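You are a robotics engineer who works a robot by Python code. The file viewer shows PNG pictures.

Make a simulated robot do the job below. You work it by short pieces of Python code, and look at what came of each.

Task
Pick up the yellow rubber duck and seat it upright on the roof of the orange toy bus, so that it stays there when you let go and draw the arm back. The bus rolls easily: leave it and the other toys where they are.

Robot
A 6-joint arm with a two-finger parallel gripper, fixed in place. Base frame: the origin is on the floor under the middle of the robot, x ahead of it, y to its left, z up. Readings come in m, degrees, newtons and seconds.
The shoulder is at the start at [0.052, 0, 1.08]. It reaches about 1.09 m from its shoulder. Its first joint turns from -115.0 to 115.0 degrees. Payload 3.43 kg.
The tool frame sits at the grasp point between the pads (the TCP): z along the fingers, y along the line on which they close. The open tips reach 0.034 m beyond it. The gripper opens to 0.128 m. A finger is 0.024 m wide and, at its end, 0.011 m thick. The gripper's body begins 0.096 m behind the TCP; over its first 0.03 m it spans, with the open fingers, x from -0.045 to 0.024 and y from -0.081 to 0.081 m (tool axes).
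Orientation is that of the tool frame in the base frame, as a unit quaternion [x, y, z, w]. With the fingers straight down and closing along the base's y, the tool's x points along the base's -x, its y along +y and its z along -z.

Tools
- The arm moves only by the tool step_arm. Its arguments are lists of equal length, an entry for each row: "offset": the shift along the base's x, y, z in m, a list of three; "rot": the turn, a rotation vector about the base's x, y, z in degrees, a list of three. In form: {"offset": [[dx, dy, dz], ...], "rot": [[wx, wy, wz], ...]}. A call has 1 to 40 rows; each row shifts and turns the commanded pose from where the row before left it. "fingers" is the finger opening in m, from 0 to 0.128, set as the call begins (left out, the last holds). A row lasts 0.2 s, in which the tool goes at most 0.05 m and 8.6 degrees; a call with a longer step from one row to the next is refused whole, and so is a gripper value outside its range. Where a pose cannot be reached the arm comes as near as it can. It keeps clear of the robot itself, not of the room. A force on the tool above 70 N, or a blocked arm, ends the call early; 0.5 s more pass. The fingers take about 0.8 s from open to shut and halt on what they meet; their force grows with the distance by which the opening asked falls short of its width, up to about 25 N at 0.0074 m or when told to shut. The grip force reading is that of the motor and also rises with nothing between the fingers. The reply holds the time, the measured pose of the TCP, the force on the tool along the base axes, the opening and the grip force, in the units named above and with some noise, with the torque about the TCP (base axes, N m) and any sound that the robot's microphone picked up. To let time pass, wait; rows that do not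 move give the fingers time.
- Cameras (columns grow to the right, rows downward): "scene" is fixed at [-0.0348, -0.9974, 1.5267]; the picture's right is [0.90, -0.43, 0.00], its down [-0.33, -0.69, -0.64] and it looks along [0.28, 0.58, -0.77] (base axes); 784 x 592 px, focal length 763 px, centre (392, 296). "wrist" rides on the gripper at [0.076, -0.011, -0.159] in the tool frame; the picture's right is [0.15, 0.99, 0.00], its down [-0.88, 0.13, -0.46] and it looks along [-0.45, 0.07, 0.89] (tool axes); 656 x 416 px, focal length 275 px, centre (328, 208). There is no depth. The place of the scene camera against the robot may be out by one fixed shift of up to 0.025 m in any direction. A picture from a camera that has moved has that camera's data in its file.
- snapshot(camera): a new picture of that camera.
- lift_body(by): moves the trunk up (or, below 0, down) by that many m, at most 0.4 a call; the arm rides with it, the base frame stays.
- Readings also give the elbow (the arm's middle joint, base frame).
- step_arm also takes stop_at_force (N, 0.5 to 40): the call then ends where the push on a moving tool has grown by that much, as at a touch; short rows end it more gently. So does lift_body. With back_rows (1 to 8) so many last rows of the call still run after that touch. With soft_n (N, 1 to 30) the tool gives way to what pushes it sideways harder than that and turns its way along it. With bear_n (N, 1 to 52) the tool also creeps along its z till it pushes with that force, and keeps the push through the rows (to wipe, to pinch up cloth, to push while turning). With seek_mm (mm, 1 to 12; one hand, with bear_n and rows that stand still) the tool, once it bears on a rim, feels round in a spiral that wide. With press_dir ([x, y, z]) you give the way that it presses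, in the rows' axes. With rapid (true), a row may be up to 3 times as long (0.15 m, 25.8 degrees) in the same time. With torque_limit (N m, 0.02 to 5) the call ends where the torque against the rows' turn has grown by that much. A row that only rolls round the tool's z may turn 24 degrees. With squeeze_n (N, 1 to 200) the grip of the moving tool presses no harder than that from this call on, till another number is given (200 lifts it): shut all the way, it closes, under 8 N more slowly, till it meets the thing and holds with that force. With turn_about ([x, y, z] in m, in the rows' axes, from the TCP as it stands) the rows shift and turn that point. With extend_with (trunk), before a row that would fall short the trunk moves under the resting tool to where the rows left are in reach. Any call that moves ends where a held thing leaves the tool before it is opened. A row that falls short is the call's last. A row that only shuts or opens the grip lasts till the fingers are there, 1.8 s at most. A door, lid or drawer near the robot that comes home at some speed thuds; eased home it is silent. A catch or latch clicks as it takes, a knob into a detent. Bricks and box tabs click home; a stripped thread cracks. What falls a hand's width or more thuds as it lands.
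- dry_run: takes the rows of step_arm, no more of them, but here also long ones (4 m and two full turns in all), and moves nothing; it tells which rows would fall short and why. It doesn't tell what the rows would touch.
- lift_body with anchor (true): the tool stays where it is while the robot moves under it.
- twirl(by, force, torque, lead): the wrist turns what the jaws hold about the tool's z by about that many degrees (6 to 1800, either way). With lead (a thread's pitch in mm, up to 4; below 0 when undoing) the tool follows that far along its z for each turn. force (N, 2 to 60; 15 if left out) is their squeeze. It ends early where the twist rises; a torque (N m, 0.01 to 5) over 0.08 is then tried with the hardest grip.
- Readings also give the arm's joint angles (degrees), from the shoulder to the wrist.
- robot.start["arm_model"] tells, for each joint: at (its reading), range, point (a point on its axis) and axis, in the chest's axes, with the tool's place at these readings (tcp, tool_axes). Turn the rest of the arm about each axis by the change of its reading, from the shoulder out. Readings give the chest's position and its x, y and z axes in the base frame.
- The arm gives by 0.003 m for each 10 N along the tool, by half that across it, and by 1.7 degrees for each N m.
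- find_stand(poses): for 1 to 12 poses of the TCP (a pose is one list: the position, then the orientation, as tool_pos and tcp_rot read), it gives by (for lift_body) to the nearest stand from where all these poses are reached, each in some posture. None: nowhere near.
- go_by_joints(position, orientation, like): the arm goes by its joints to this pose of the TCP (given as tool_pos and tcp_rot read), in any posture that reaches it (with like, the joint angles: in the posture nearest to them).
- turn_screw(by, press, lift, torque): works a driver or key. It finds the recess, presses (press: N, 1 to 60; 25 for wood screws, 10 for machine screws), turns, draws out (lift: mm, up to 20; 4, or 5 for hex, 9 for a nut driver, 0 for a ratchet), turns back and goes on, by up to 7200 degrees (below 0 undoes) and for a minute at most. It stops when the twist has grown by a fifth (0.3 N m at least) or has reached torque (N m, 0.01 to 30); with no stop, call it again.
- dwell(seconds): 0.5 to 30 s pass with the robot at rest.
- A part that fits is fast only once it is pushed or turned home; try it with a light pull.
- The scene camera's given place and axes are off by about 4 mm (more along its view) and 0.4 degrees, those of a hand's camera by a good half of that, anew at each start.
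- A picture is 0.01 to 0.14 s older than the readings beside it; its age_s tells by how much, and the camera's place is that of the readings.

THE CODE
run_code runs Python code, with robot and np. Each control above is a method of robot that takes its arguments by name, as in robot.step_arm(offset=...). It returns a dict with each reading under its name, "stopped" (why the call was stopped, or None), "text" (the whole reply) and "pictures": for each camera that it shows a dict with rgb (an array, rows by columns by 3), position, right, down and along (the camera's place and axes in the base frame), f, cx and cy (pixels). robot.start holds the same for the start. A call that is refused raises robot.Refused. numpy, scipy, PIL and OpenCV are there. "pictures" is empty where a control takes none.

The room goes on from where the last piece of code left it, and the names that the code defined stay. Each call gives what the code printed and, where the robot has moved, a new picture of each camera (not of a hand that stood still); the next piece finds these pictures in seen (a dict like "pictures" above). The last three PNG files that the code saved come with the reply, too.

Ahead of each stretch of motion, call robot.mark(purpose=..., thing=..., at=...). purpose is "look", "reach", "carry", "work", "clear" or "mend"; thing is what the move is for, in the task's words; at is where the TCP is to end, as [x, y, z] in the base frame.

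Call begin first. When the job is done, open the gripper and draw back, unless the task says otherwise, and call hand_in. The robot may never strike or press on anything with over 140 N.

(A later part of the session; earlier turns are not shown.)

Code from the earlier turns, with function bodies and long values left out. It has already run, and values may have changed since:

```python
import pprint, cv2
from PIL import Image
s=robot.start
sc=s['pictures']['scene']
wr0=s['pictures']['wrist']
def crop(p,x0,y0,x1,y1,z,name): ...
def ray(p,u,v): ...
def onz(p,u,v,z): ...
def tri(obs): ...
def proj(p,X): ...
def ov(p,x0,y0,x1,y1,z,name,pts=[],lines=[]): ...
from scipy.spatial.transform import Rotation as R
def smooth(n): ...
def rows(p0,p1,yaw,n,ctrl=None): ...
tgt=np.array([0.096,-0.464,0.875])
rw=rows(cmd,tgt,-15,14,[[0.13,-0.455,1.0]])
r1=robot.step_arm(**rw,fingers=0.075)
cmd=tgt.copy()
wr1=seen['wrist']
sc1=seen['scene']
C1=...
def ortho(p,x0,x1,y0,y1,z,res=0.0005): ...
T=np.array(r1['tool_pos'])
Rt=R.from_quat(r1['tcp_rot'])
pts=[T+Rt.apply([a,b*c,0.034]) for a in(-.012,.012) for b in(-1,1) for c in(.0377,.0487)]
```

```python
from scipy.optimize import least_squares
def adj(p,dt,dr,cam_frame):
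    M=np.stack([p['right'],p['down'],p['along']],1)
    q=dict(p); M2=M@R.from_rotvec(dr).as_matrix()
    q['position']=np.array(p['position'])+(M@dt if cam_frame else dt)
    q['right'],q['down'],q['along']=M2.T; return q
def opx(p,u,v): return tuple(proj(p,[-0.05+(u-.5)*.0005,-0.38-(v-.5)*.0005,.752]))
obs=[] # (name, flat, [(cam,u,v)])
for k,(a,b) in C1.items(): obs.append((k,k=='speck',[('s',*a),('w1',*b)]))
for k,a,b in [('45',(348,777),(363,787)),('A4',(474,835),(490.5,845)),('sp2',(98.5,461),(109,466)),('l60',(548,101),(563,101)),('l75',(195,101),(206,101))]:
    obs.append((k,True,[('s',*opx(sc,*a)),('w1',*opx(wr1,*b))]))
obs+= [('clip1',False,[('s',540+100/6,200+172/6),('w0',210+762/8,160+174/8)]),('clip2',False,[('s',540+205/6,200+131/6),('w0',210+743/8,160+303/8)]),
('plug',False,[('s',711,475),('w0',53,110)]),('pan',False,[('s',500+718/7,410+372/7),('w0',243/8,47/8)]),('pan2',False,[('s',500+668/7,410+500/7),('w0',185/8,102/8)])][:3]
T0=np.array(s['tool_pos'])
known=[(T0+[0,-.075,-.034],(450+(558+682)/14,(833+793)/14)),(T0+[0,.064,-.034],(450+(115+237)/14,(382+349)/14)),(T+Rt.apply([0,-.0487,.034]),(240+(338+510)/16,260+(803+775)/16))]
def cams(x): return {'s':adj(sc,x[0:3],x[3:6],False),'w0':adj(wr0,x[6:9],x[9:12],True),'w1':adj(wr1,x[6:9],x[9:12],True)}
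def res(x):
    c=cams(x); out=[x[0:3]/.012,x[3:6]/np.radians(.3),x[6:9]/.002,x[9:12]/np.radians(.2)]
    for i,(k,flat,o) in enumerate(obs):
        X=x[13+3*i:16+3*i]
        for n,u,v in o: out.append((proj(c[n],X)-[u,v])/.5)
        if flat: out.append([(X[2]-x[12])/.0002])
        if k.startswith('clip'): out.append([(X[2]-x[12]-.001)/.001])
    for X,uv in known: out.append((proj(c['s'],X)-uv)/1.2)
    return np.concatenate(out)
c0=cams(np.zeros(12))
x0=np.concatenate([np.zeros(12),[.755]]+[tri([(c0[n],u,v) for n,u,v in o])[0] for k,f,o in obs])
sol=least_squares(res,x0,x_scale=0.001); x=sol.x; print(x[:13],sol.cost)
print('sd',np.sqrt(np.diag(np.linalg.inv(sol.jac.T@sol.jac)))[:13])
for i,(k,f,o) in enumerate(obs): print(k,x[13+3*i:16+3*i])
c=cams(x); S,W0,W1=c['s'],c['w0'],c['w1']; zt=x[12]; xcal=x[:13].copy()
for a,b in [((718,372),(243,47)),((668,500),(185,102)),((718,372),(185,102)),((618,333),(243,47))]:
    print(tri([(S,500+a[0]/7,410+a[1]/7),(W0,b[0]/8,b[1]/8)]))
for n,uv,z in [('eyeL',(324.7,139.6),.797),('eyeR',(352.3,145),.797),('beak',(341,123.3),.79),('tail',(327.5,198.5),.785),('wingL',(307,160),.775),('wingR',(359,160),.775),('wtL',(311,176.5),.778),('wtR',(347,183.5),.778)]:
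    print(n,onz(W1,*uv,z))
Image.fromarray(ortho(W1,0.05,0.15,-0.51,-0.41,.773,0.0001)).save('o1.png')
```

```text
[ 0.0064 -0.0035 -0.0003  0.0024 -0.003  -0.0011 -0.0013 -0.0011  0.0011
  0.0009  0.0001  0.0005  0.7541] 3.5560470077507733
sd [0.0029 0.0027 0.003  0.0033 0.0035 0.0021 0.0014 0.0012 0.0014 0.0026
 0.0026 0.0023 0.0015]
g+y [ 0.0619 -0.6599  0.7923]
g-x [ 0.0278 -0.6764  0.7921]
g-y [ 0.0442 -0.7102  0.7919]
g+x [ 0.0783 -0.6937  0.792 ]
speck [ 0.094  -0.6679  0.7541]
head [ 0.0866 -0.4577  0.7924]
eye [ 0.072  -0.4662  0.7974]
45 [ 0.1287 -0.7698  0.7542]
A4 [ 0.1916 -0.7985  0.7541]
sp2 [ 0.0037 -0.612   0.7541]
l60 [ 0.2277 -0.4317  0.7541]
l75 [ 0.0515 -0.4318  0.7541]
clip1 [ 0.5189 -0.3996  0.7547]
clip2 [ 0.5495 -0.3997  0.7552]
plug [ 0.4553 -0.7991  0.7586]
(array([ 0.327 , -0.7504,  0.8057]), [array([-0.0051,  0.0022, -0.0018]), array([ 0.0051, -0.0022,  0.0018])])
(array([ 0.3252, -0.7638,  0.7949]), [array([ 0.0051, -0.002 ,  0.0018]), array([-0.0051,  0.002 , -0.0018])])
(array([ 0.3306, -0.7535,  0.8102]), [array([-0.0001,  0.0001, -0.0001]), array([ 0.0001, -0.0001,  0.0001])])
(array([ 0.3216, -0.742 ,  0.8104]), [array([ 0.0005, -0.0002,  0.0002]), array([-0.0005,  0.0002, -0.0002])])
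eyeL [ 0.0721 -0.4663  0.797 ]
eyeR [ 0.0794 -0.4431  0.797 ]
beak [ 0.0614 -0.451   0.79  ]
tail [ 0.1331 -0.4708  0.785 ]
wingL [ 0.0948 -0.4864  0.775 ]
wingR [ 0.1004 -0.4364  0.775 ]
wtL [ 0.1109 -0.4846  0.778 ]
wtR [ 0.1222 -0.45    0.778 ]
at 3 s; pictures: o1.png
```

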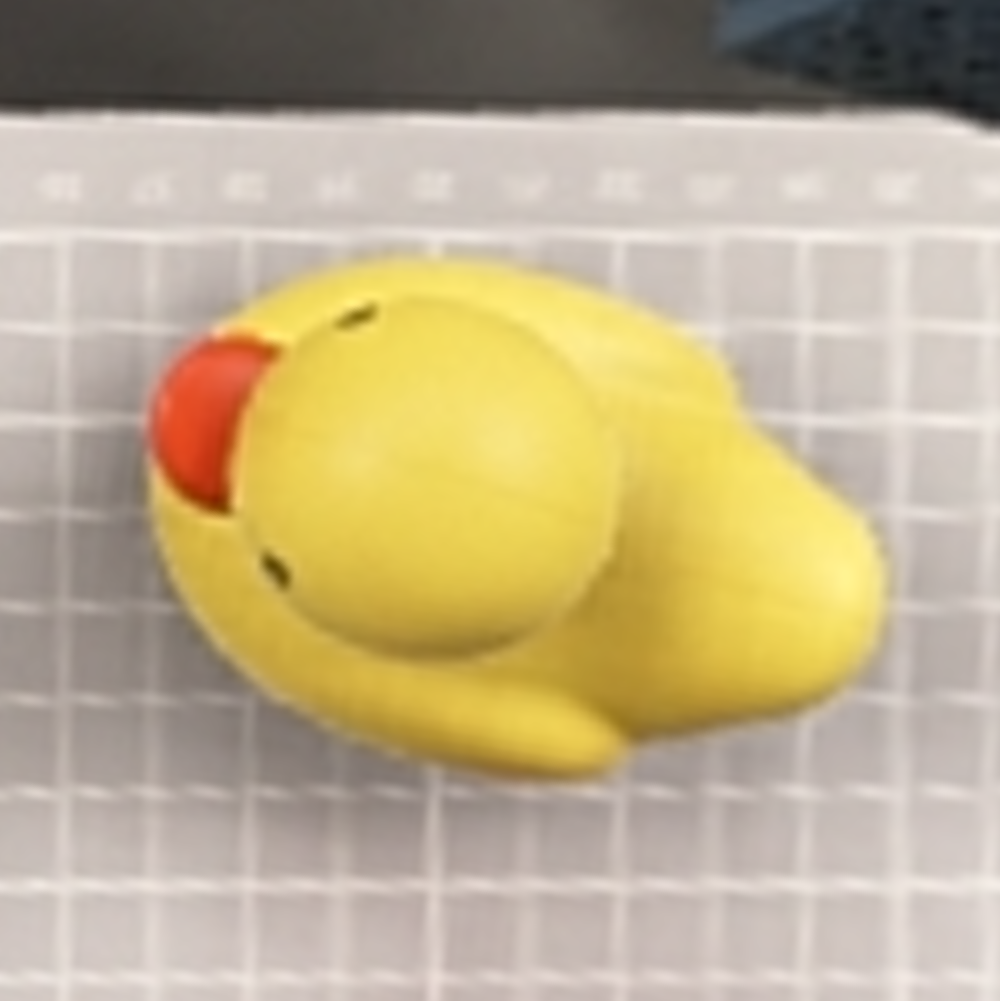

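```python
print('cube corners',onz(S,240+652/8,310+608/8,.782),onz(S,240+537/8,310+752/8,.782))
g=np.array([0.098,-0.4610,0.7945])
robot.mark(purpose="reach",thing="yellow rubber duck",at=g.tolist())
rw=rows(cmd,g,-2,7,[[g[0],g[1],0.85]])
r2=robot.step_arm(**rw); print(r2['text']); cmd=g.copy()
wr2=r2['pictures'].get('wrist'); sc2=r2['pictures'].get('scene')
if r2['stopped'] is None and np.linalg.norm(r2['wrist_force'])<3:
    r3=robot.step_arm(offset=[[0,0,0]],rot=[[0,0,0]],fingers=0.0,squeeze_n=10); print(r3['text'])
```

```text
cube corners [ 0.1092 -0.5209  0.782 ] [ 0.0851 -0.5365  0.782 ]
t: 4.9
tool_pos: [0.0974, -0.4623, 0.7962]
tcp_rot: [0.148, 0.989, 0.001, -0.001]
wrist_force: [-0.2, -0.7, 0.4]
wrist_torque: [-0.01, 0.03, -0.02]
finger_gap: 0.0754
finger_force: 0.1
joint angles: [84.5, 31.9, 0.0, 124.2, -0.1, 24.1, -67.3]
elbow: [0.0741, -0.2569, 1.4143]
joints allow a turn about the tool's z of: [240.0, -100.0]
trunk travel left (down, up): [-0.595, 0.195]
chest position: [0.0527, -0.0009, 1.0793]
chest axes: [[1.0, 0.0, 0.0], [0.0, 1.0, 0.0], [0.0, 0.0, 1.0]]
t: 8.4
tool_pos: [0.0976, -0.4624, 0.7958]
tcp_rot: [0.148, 0.989, 0.002, 0.0]
wrist_force: [-0.5, -0.6, 0.3]
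mean force: [0.12, -0.11, 0.06]
wrist_torque: [-0.01, -0.02, 0.02]
finger_gap: 0.0299
finger_force: 6.4
joint angles: [84.4, 32.0, 0.0, 124.1, -0.1, 24.1, -67.4]
elbow: [0.0785, -0.2551, 1.414]
joints allow a turn about the tool's z of: [240.0, -100.0]
trunk travel left (down, up): [-0.595, 0.195]
chest position: [0.0527, -0.001, 1.0793]
chest axes: [[1.0, 0.0, 0.0], [0.0, 1.0, 0.0001], [0.0, -0.0001, 1.0]]
at 8 s; pictures: scene, wrist
```

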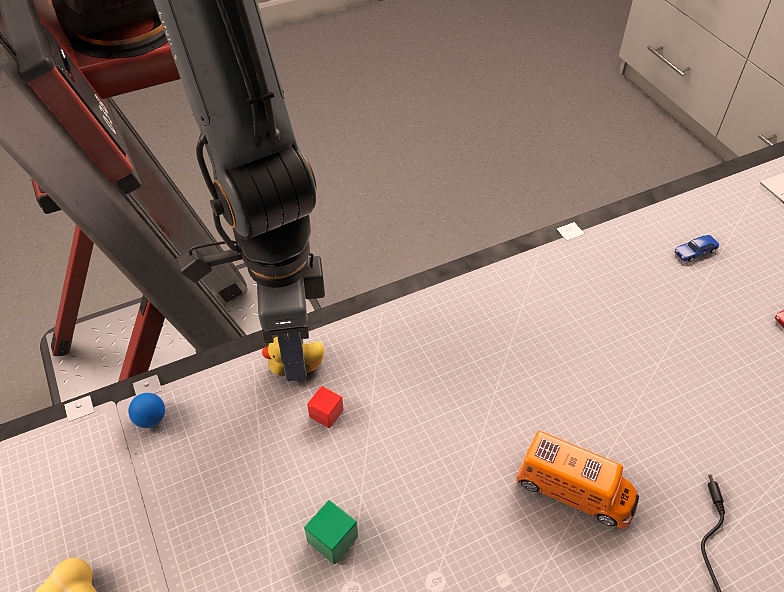

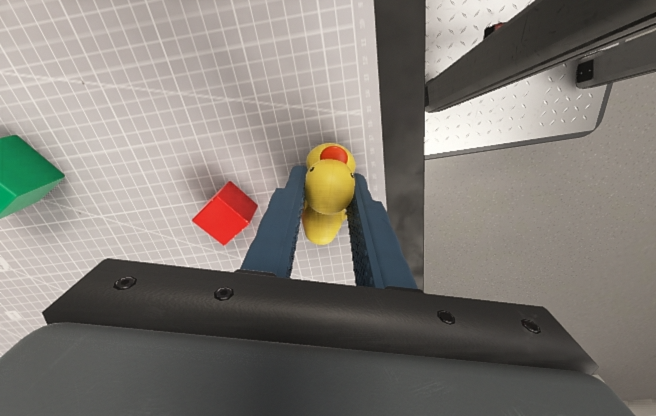

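```python
wr3=seen['wrist']; sc3=seen['scene']
print(wr2 is None)
if wr2 is not None: crop(wr2,260,120,400,270,7,'a.png')
crop(wr3,260,120,400,270,7,'b.png')
crop(sc3,240,310,360,440,8,'c.png')
```

```text
True
at 8 s; pictures: b.png, c.png
```

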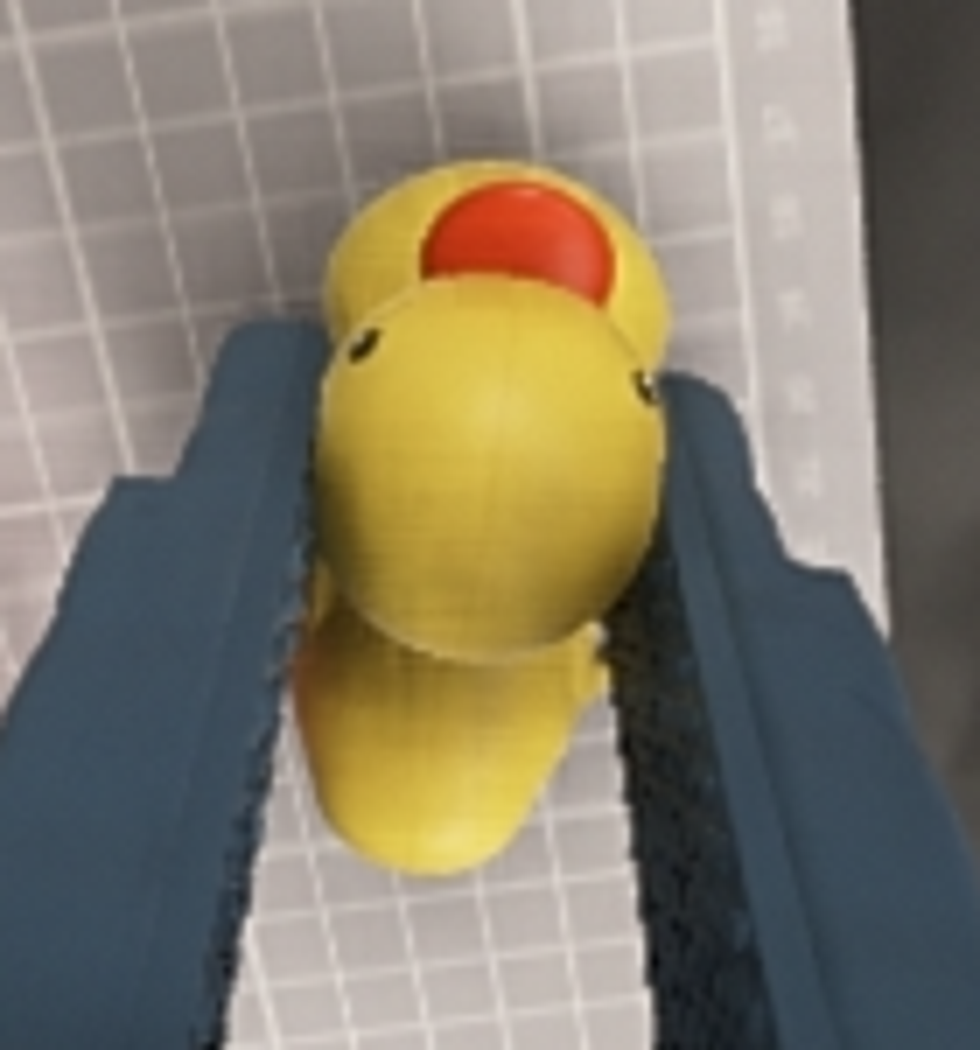

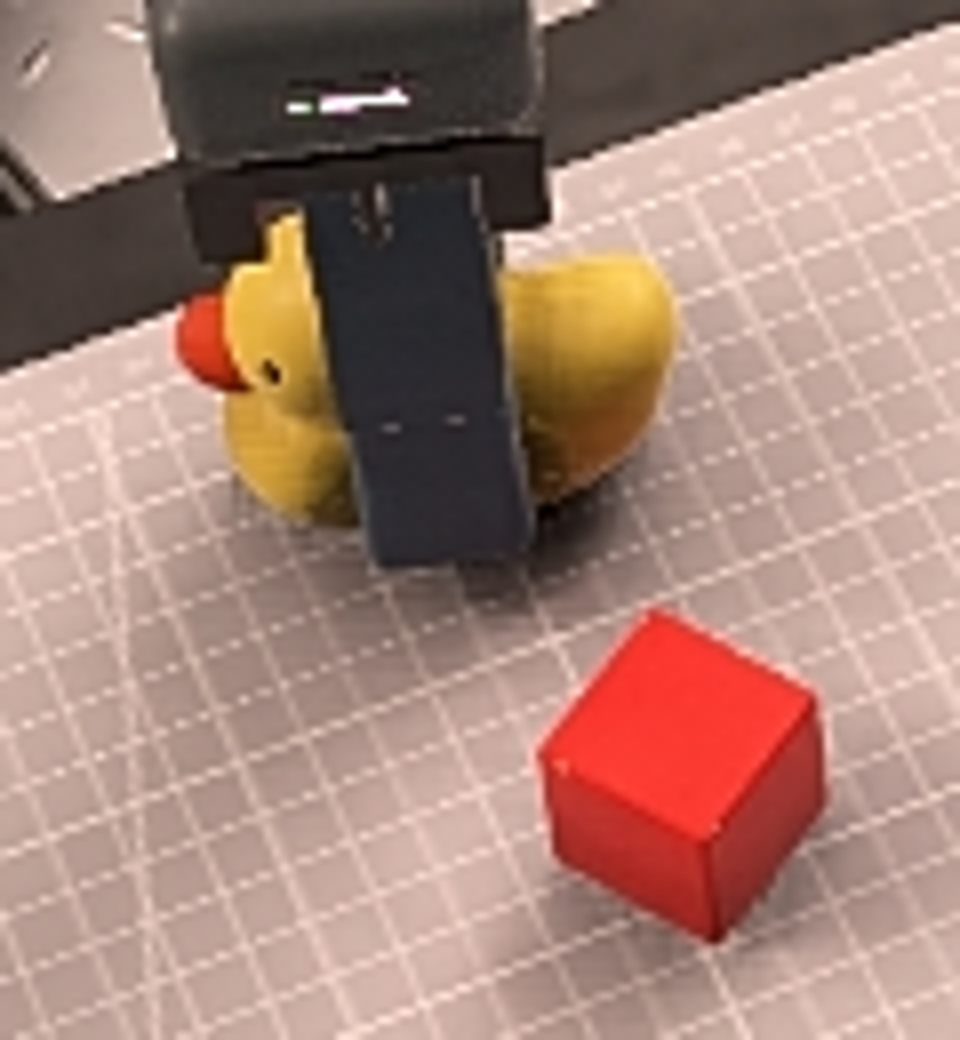

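```python
b=lambda u,v,z=.8103:onz(S,500+u/7,410+v/7,z)
pr=np.array([b(*a) for a in [(298,197),(422,247),(372,372),(245,318)]]); pf=np.array([b(*a) for a in [(618,333),(718,372),(668,500),(570,457)]])
print(pr,pf,pr.mean(0),pf.mean(0)); dd=pf.mean(0)-pr.mean(0); print(np.degrees(np.arctan2(dd[1],dd[0])))
cs=np.array([b(*a) for a in [(278,160),(200,330),(826,385),(752,570)]]); print(cs,cs.mean(0))
Image.fromarray(ortho(S,0.22,0.40,-0.83,-0.65,.8103,0.0002)).save('o0.png')
Image.fromarray(ortho(W0,0.22,0.40,-0.83,-0.65,.8103,0.0002)).save('o1.png')
W3=adj(wr3,xcal[6:9],xcal[9:12],True)
print('table check',tri([(W3,83.5,83),(W1,*opx(wr1,109,466)),(S,*opx(sc,98.5,461))]))
```

```text
[[ 0.2907 -0.7018  0.8103]
 [ 0.3029 -0.7171  0.8103]
 [ 0.2845 -0.7314  0.8103]
 [ 0.2724 -0.7157  0.8103]] [[ 0.3211 -0.7418  0.8103]
 [ 0.3307 -0.7536  0.8103]
 [ 0.312  -0.7674  0.8103]
 [ 0.303  -0.7555  0.8103]] [ 0.2876 -0.7165  0.8103] [ 0.3167 -0.7546  0.8103]
-52.61434402986968
[[ 0.2914 -0.6951  0.8103]
 [ 0.2653 -0.7145  0.8103]
 [ 0.3438 -0.7622  0.8103]
 [ 0.3164 -0.7817  0.8103]] [ 0.3042 -0.7384  0.8103]
table check (array([ 0.0038, -0.612 ,  0.7539]), [array([-0.0002,  0.    , -0.    ]), array([ 0.0003, -0.    ,  0.    ]), array([-0.0001,  0.    ,  0.    ])])
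at 8 s; pictures: o0.png, o1.png
```

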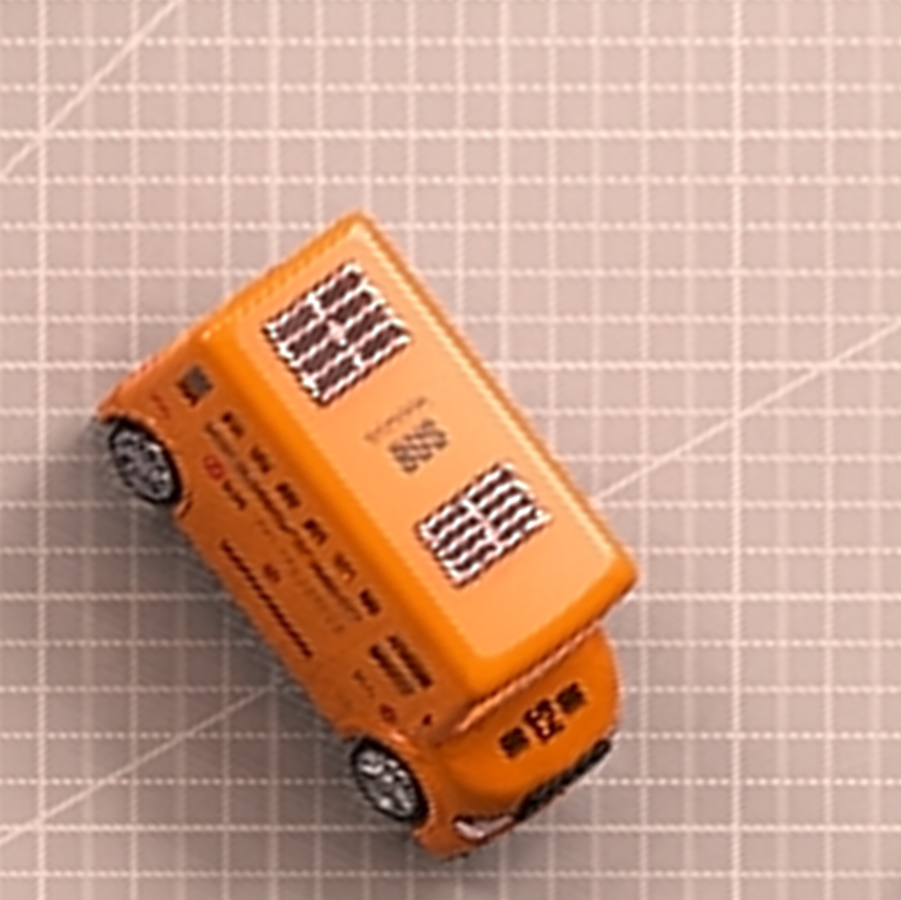

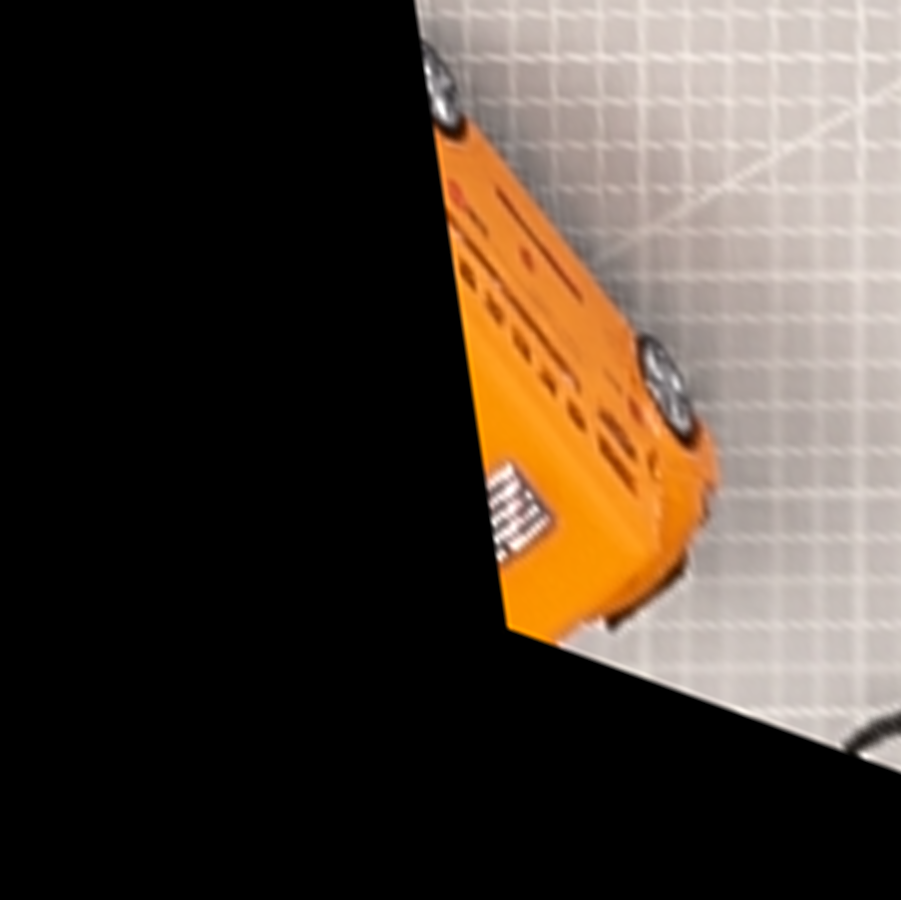

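```python
h=np.array([0.304,-0.7372,0.882])
rw=rows(cmd,h,-35.6,18,[[cmd[0],cmd[1],0.95],[0.28,-0.705,0.95]])
print(np.linalg.norm(rw['offset'],axis=1).max()); print(cmd+np.cumsum(rw['offset'],0))
d=robot.dry_run(offset=rw['offset']+[[0,0,-.035],[0,0,.15]],rot=rw['rot']+[[0,0,0]]*2); print(d['text'])
if 'every row is in reach' in d['text']:
    robot.mark(purpose="carry",thing="yellow rubber duck",at=[0.304,-0.738,0.852])
    r4=robot.step_arm(**rw,fingers=0.030); print(r4['text']); cmd=h.copy()
```

```text
0.040608371593665815
[[ 0.098  -0.4611  0.7986]
 [ 0.0986 -0.4618  0.81  ]
 [ 0.1009 -0.4648  0.8265]
 [ 0.106  -0.4717  0.8461]
 [ 0.1151 -0.484   0.8665]
 [ 0.1288 -0.5023  0.8856]
 [ 0.1468 -0.5264  0.9019]
 [ 0.1683 -0.5552  0.9143]
 [ 0.192  -0.587   0.9221]
 [ 0.2162 -0.6195  0.9252]
 [ 0.2392 -0.6503  0.9242]
 [ 0.2594 -0.6774  0.9197]
 [ 0.2758 -0.6994  0.9126]
 [ 0.288  -0.7158  0.9043]
 [ 0.2962 -0.7267  0.896 ]
 [ 0.301  -0.7332  0.8888]
 [ 0.3033 -0.7363  0.8838]
 [ 0.304  -0.7372  0.882 ]]
every row is in reach
t: 12.4
tool_pos: [0.3044, -0.7382, 0.8822]
tcp_rot: [0.442, 0.897, 0.001, -0.002]
wrist_force: [0.1, -0.9, -0.4]
wrist_torque: [0.0, 0.02, -0.02]
finger_gap: 0.0296
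finger_force: 5.8
joint angles: [71.1, 58.4, 0.0, 55.3, -0.1, 66.4, -18.6]
elbow: [0.1729, -0.36, 1.2651]
joints allow a turn about the tool's z of: [190.0, -150.0]
trunk travel left (down, up): [-0.595, 0.195]
chest position: [0.0527, -0.0011, 1.0793]
chest axes: [[1.0, 0.0, 0.0], [0.0, 1.0, 0.0002], [0.0, -0.0002, 1.0]]
at 12 s; pictures: scene, wrist
```

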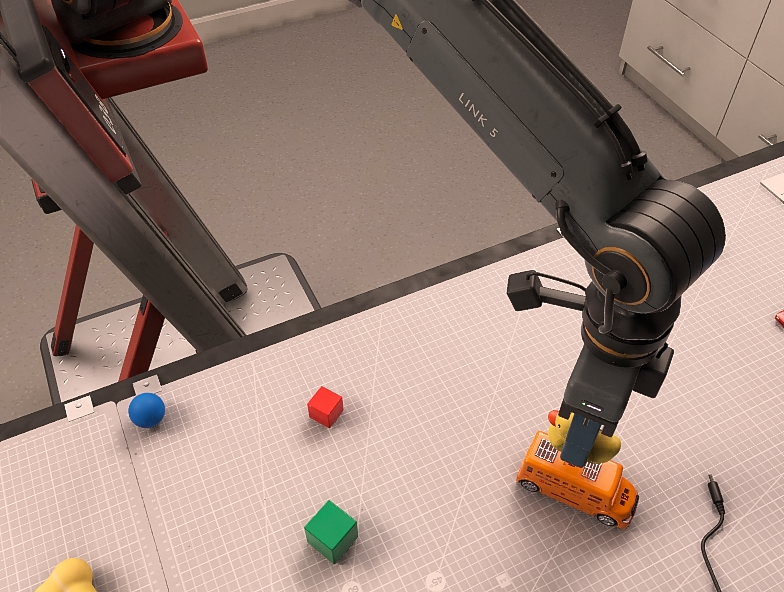

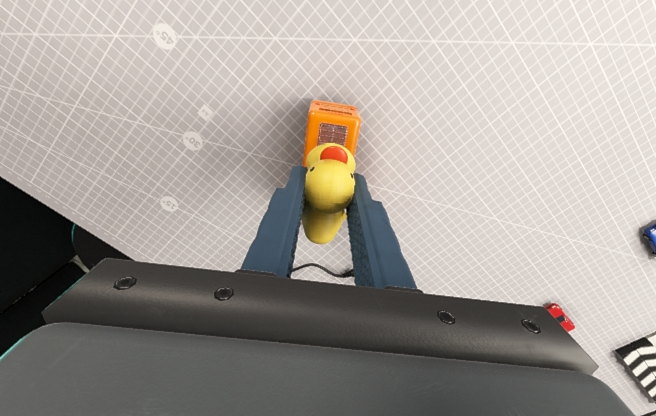

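```python
wr4=seen['wrist']; sc4=seen['scene']
W4=adj(wr4,xcal[6:9],xcal[9:12],True); S4=adj(sc4,xcal[0:3],xcal[3:6],False)
ov(W4,290,90,380,180,11,'a.png',list(pr)+list(cs))
crop(wr4,260,120,400,270,7,'b.png')
T=np.array(r4['tool_pos']);Rt=R.from_quat(r4['tcp_rot'])
pts=[T+Rt.apply([a,-c,0.034]) for a in(-.012,.012) for c in(.015,.026)]
ov(S4,500,390,660,540,7,'c.png',pts)
```

```text
at 12 s; pictures: a.png, b.png, c.png
```

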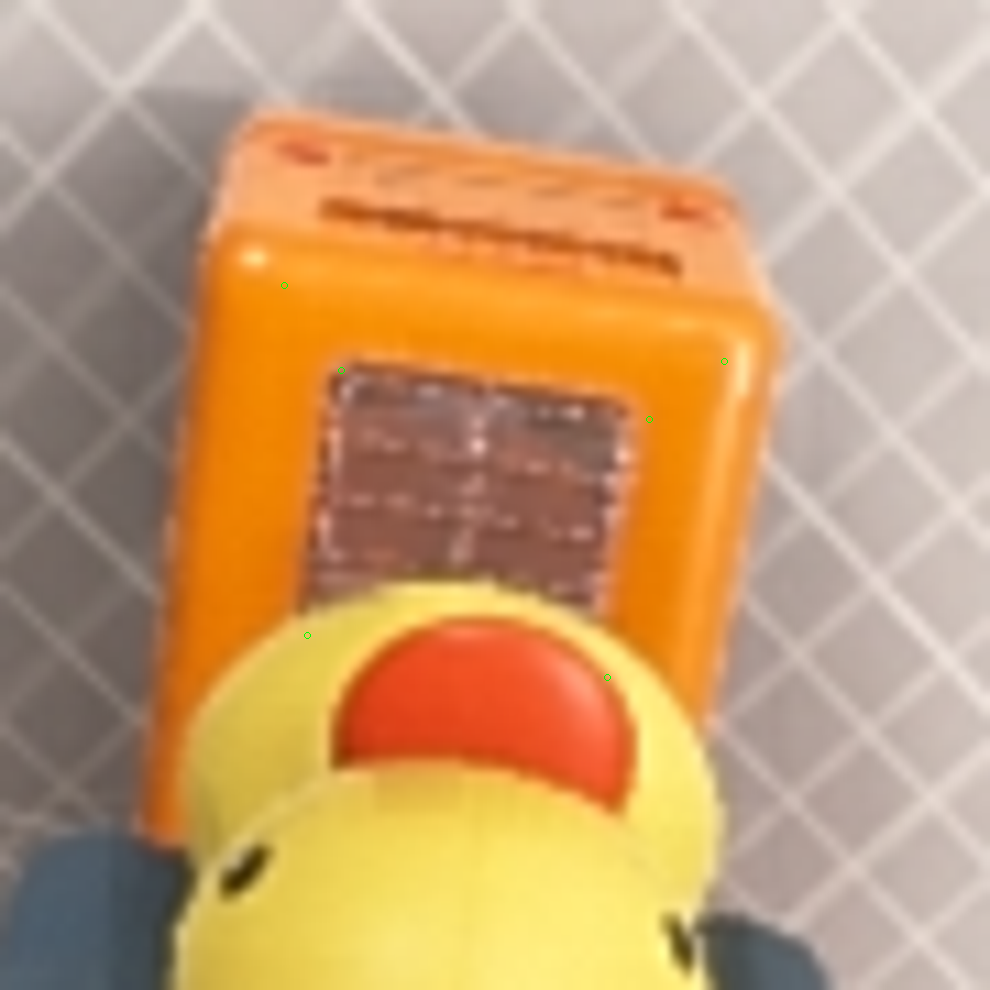

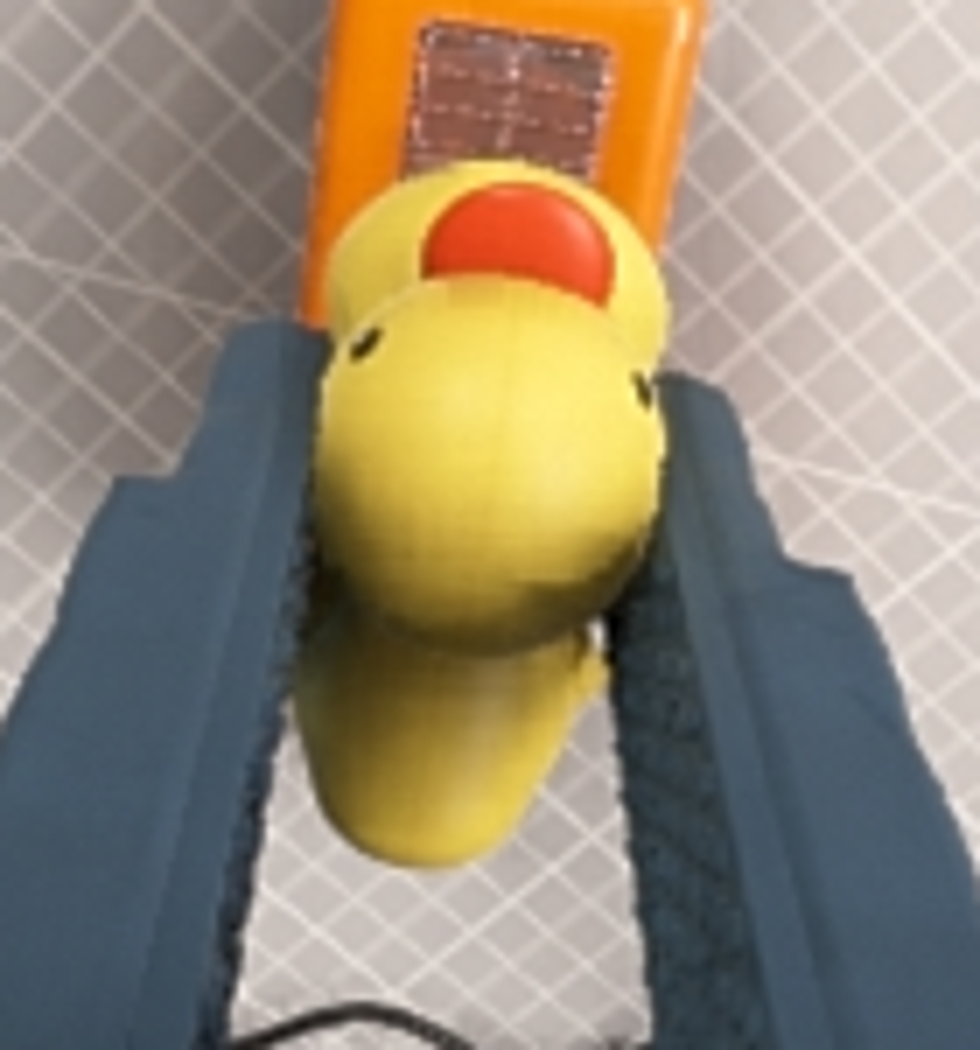

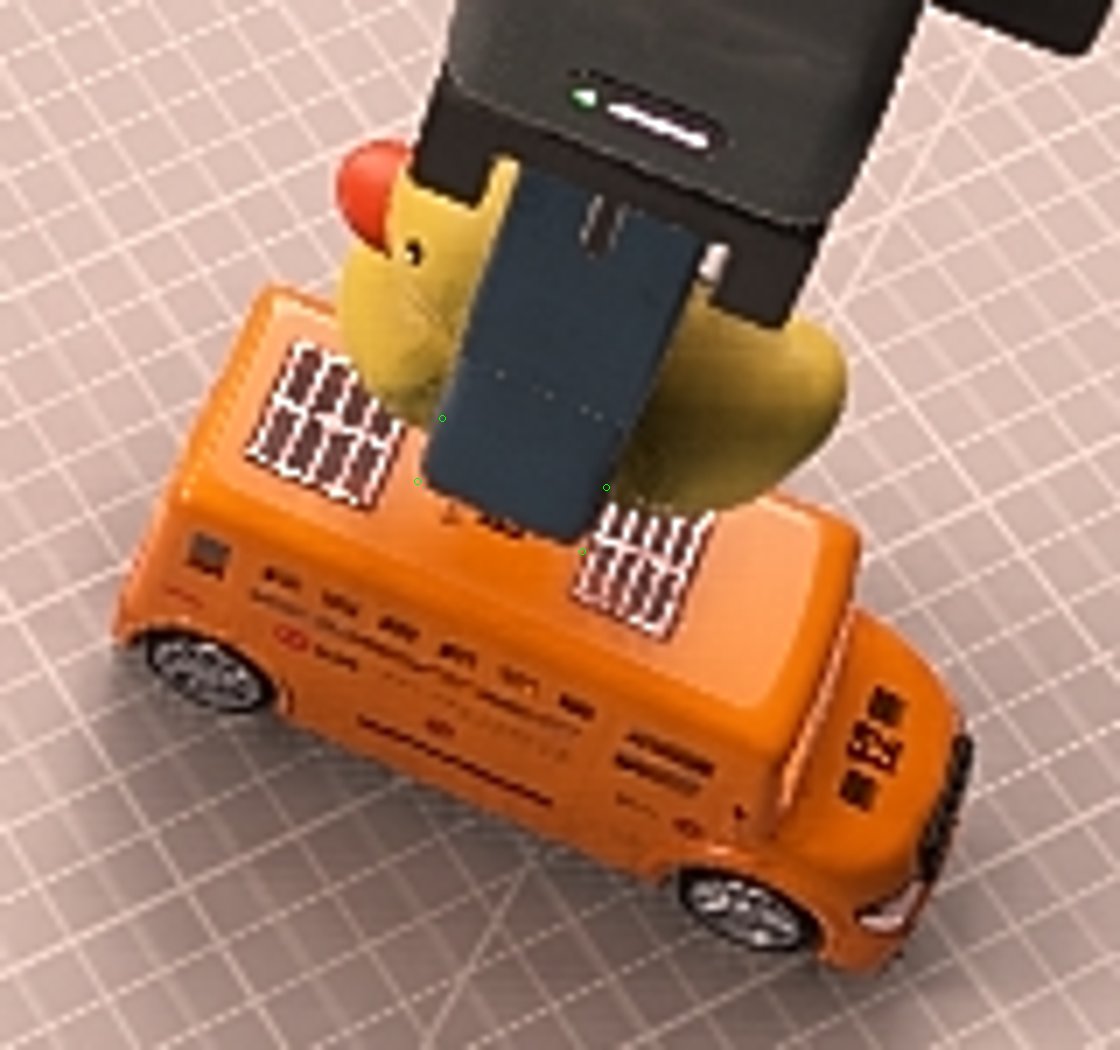

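```python
for a,bb in [((298,197),(640,405)),((245,318),(335,362))]:
    print(tri([(S,500+a[0]/7,410+a[1]/7),(W4,290+bb[0]/11,90+bb[1]/11)]))
off=[[-.0003,-.0001,-.005]]*4+[[0,0,-.003],[0,0,-.002]]+[[0,0,-.001]]*7
robot.mark(purpose="carry",thing="yellow rubber duck",at=[0.303,-0.7386,0.852])
r5=robot.step_arm(offset=off,rot=[[0,0,0]]*len(off),stop_at_force=1.5); print(r5['text'])
```

```text
(array([ 0.2898, -0.7019,  0.8109]), [array([-0.0005,  0.0003, -0.0001]), array([ 0.0005, -0.0003,  0.0001])])
(array([ 0.2719, -0.7158,  0.8108]), [array([-0.0003,  0.0002, -0.0001]), array([ 0.0003, -0.0002,  0.0001])])
t: 15.7
tool_pos: [0.3022, -0.7384, 0.8516]
tcp_rot: [0.442, 0.897, 0.0, -0.002]
wrist_force: [-0.2, -0.4, 1.4]
wrist_torque: [0.0, -0.04, 0.0]
finger_gap: 0.0296
finger_force: 5.8
joint angles: [71.3, 60.5, 0.0, 55.7, -0.1, 63.9, -18.8]
elbow: [0.1753, -0.3654, 1.2514]
joints allow a turn about the tool's z of: [190.0, -150.0]
trunk travel left (down, up): [-0.595, 0.195]
chest position: [0.0527, -0.001, 1.0793]
chest axes: [[1.0, 0.0, 0.0], [0.0, 1.0, 0.0001], [0.0, -0.0001, 1.0]]
stopped in row 13: the force on the tool changed by as much as was asked; the commanded pose now lies on the row's line, as far along as the tool got
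at 16 s; pictures: scene, wrist
```

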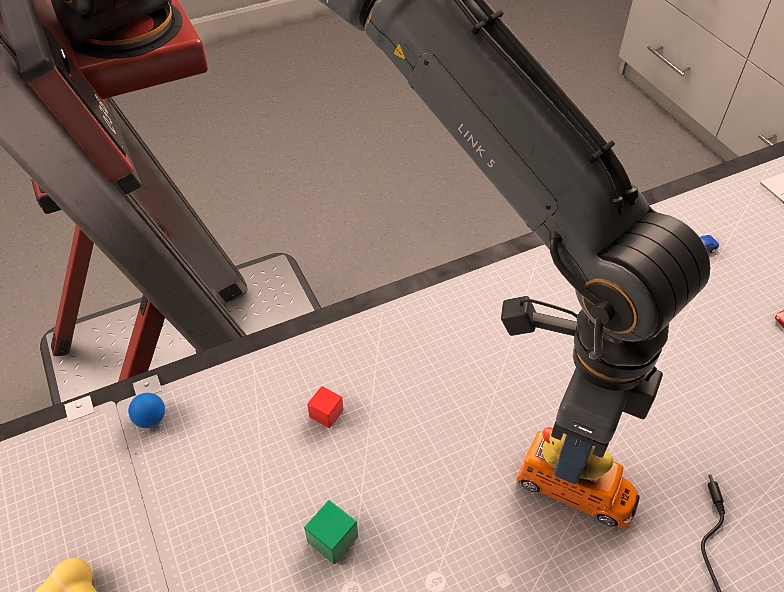

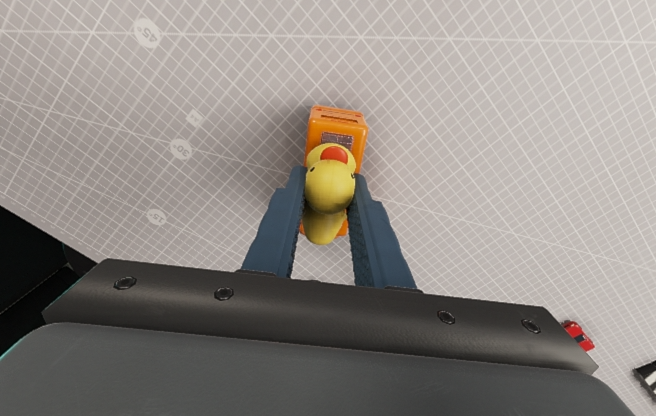

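```python
robot.mark(purpose="clear",thing="yellow rubber duck",at=r5['tool_pos'])
r6=robot.step_arm(offset=[[0,0,0]],rot=[[0,0,0]],fingers=0.044); print(r6['text'])
r7=robot.step_arm(offset=[[0,0,0]],rot=[[0,0,0]],fingers=0.08); print(r7['text'])
```

```text
t: 16.5
tool_pos: [0.3023, -0.738, 0.8513]
tcp_rot: [0.442, 0.897, 0.0, -0.002]
wrist_force: [0.5, -0.3, 0.2]
mean force: [0.01, -0.3, 0.3]
wrist_torque: [0.03, -0.02, 0.0]
finger_gap: 0.0439
finger_force: 0.2
joint angles: [71.3, 60.4, 0.0, 55.8, -0.1, 63.9, -18.8]
elbow: [0.1753, -0.3654, 1.2514]
joints allow a turn about the tool's z of: [190.0, -150.0]
trunk travel left (down, up): [-0.595, 0.195]
chest position: [0.0527, -0.0011, 1.0793]
chest axes: [[1.0, 0.0, 0.0], [0.0, 1.0, 0.0002], [0.0, -0.0002, 1.0]]
t: 17.1
tool_pos: [0.3023, -0.7382, 0.8511]
tcp_rot: [0.442, 0.897, 0.0, -0.002]
wrist_force: [0.0, 0.3, -0.6]
mean force: [0.11, -0.28, 0.07]
wrist_torque: [-0.01, -0.02, -0.01]
finger_gap: 0.0799
finger_force: 0.1
joint angles: [71.3, 60.5, 0.0, 55.8, -0.1, 63.9, -18.8]
elbow: [0.1753, -0.3654, 1.2514]
joints allow a turn about the tool's z of: [190.0, -150.0]
trunk travel left (down, up): [-0.595, 0.195]
chest position: [0.0527, -0.0011, 1.0793]
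chest axes: [[1.0, 0.0, 0.0], [0.0, 1.0, 0.0002], [0.0, -0.0002, 1.0]]
at 17 s; pictures: scene, wrist
```

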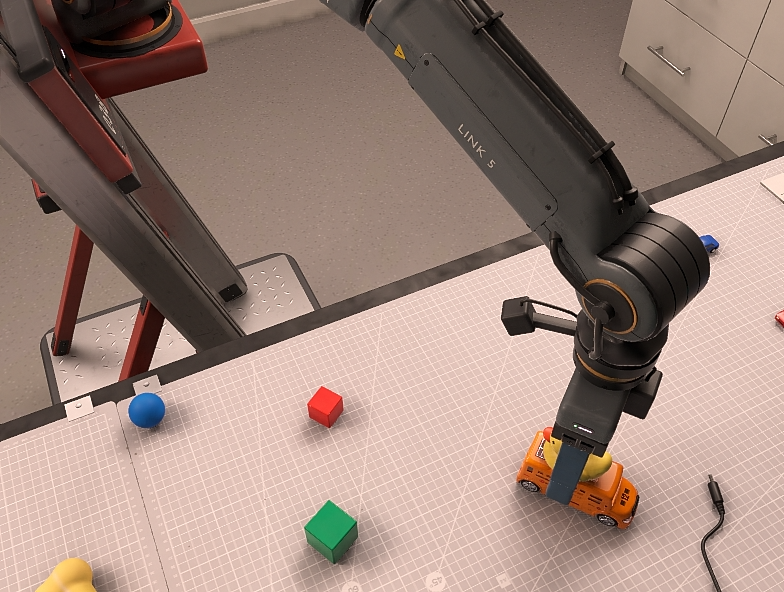

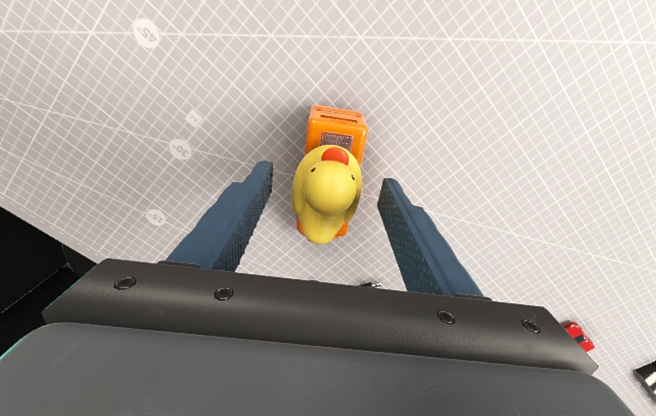

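```python
cmd=np.array(r7['tool_pos']); e=cmd+[-0.015,0.08,0.17]
rw=rows(cmd,e,0,10,[cmd+[0,0,.08],cmd+[0,0,.15]])
print(np.linalg.norm(rw['offset'],axis=1).max())
robot.mark(purpose="clear",thing="yellow rubber duck",at=e.tolist())
r8=robot.step_arm(**rw); print(r8['text'])
pa=robot.snapshot(camera='scene')['pictures']['scene']
robot.dwell(seconds=2)
pb=robot.snapshot(camera='scene')['pictures']['scene']
crop(pa,500,400,660,550,6,'a.png');crop(pb,500,400,660,550,6,'b.png')
Image.fromarray(np.clip(np.abs(pb['rgb'].astype(int)-sc['rgb'])*3,0,255).astype(np.uint8)).save('c.png')
```

```text
0.02924189172841923
t: 19.5
tool_pos: [0.288, -0.6591, 1.0218]
tcp_rot: [0.442, 0.897, 0.001, -0.001]
wrist_force: [-1.1, -0.3, -0.4]
wrist_torque: [0.01, 0.04, 0.02]
finger_gap: 0.0799
finger_force: 0.0
joint angles: [70.3, 38.3, 0.0, 72.5, -0.1, 69.2, -17.8]
elbow: [0.1526, -0.2764, 1.3849]
joints allow a turn about the tool's z of: [190.0, -150.0]
trunk travel left (down, up): [-0.595, 0.195]
chest position: [0.0528, -0.0011, 1.0793]
chest axes: [[1.0, 0.0, 0.0], [0.0, 1.0, 0.0002], [0.0, -0.0002, 1.0]]
at 22 s; pictures: scene, wrist, a.png, b.png, c.png
```

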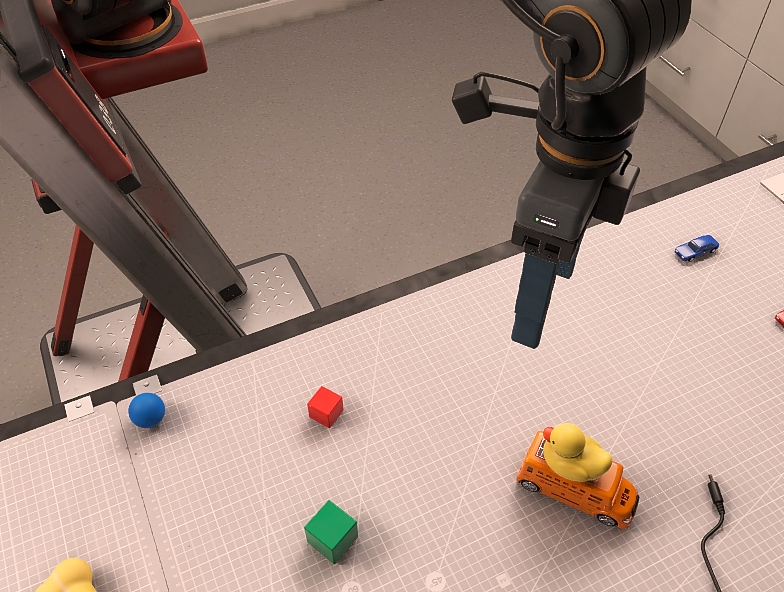

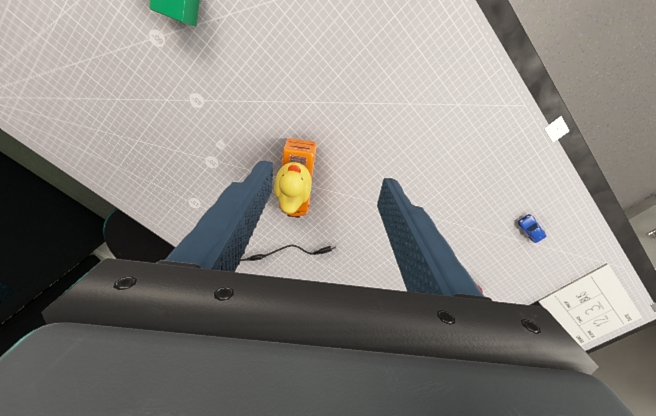

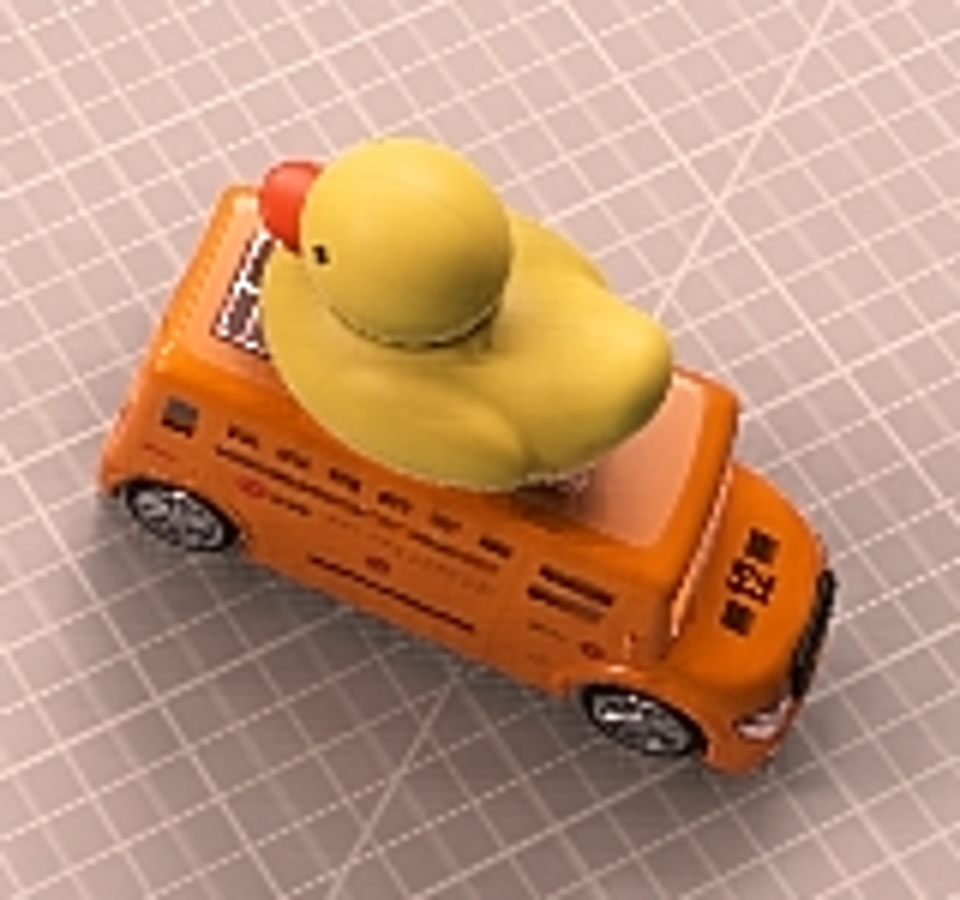

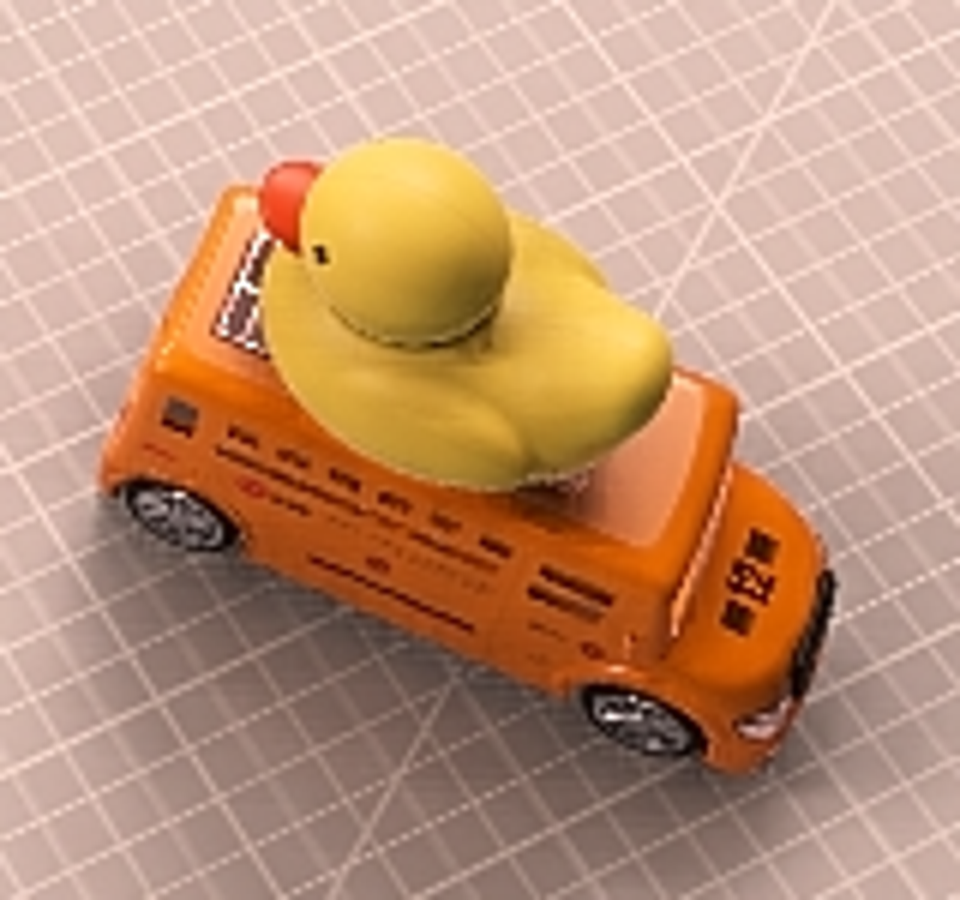

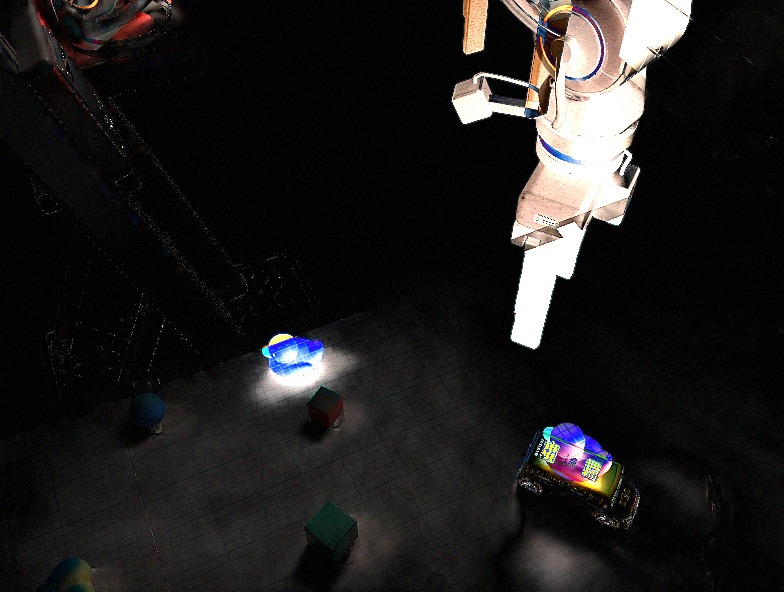

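Request:
hand_in()

```text
Handed in.
```

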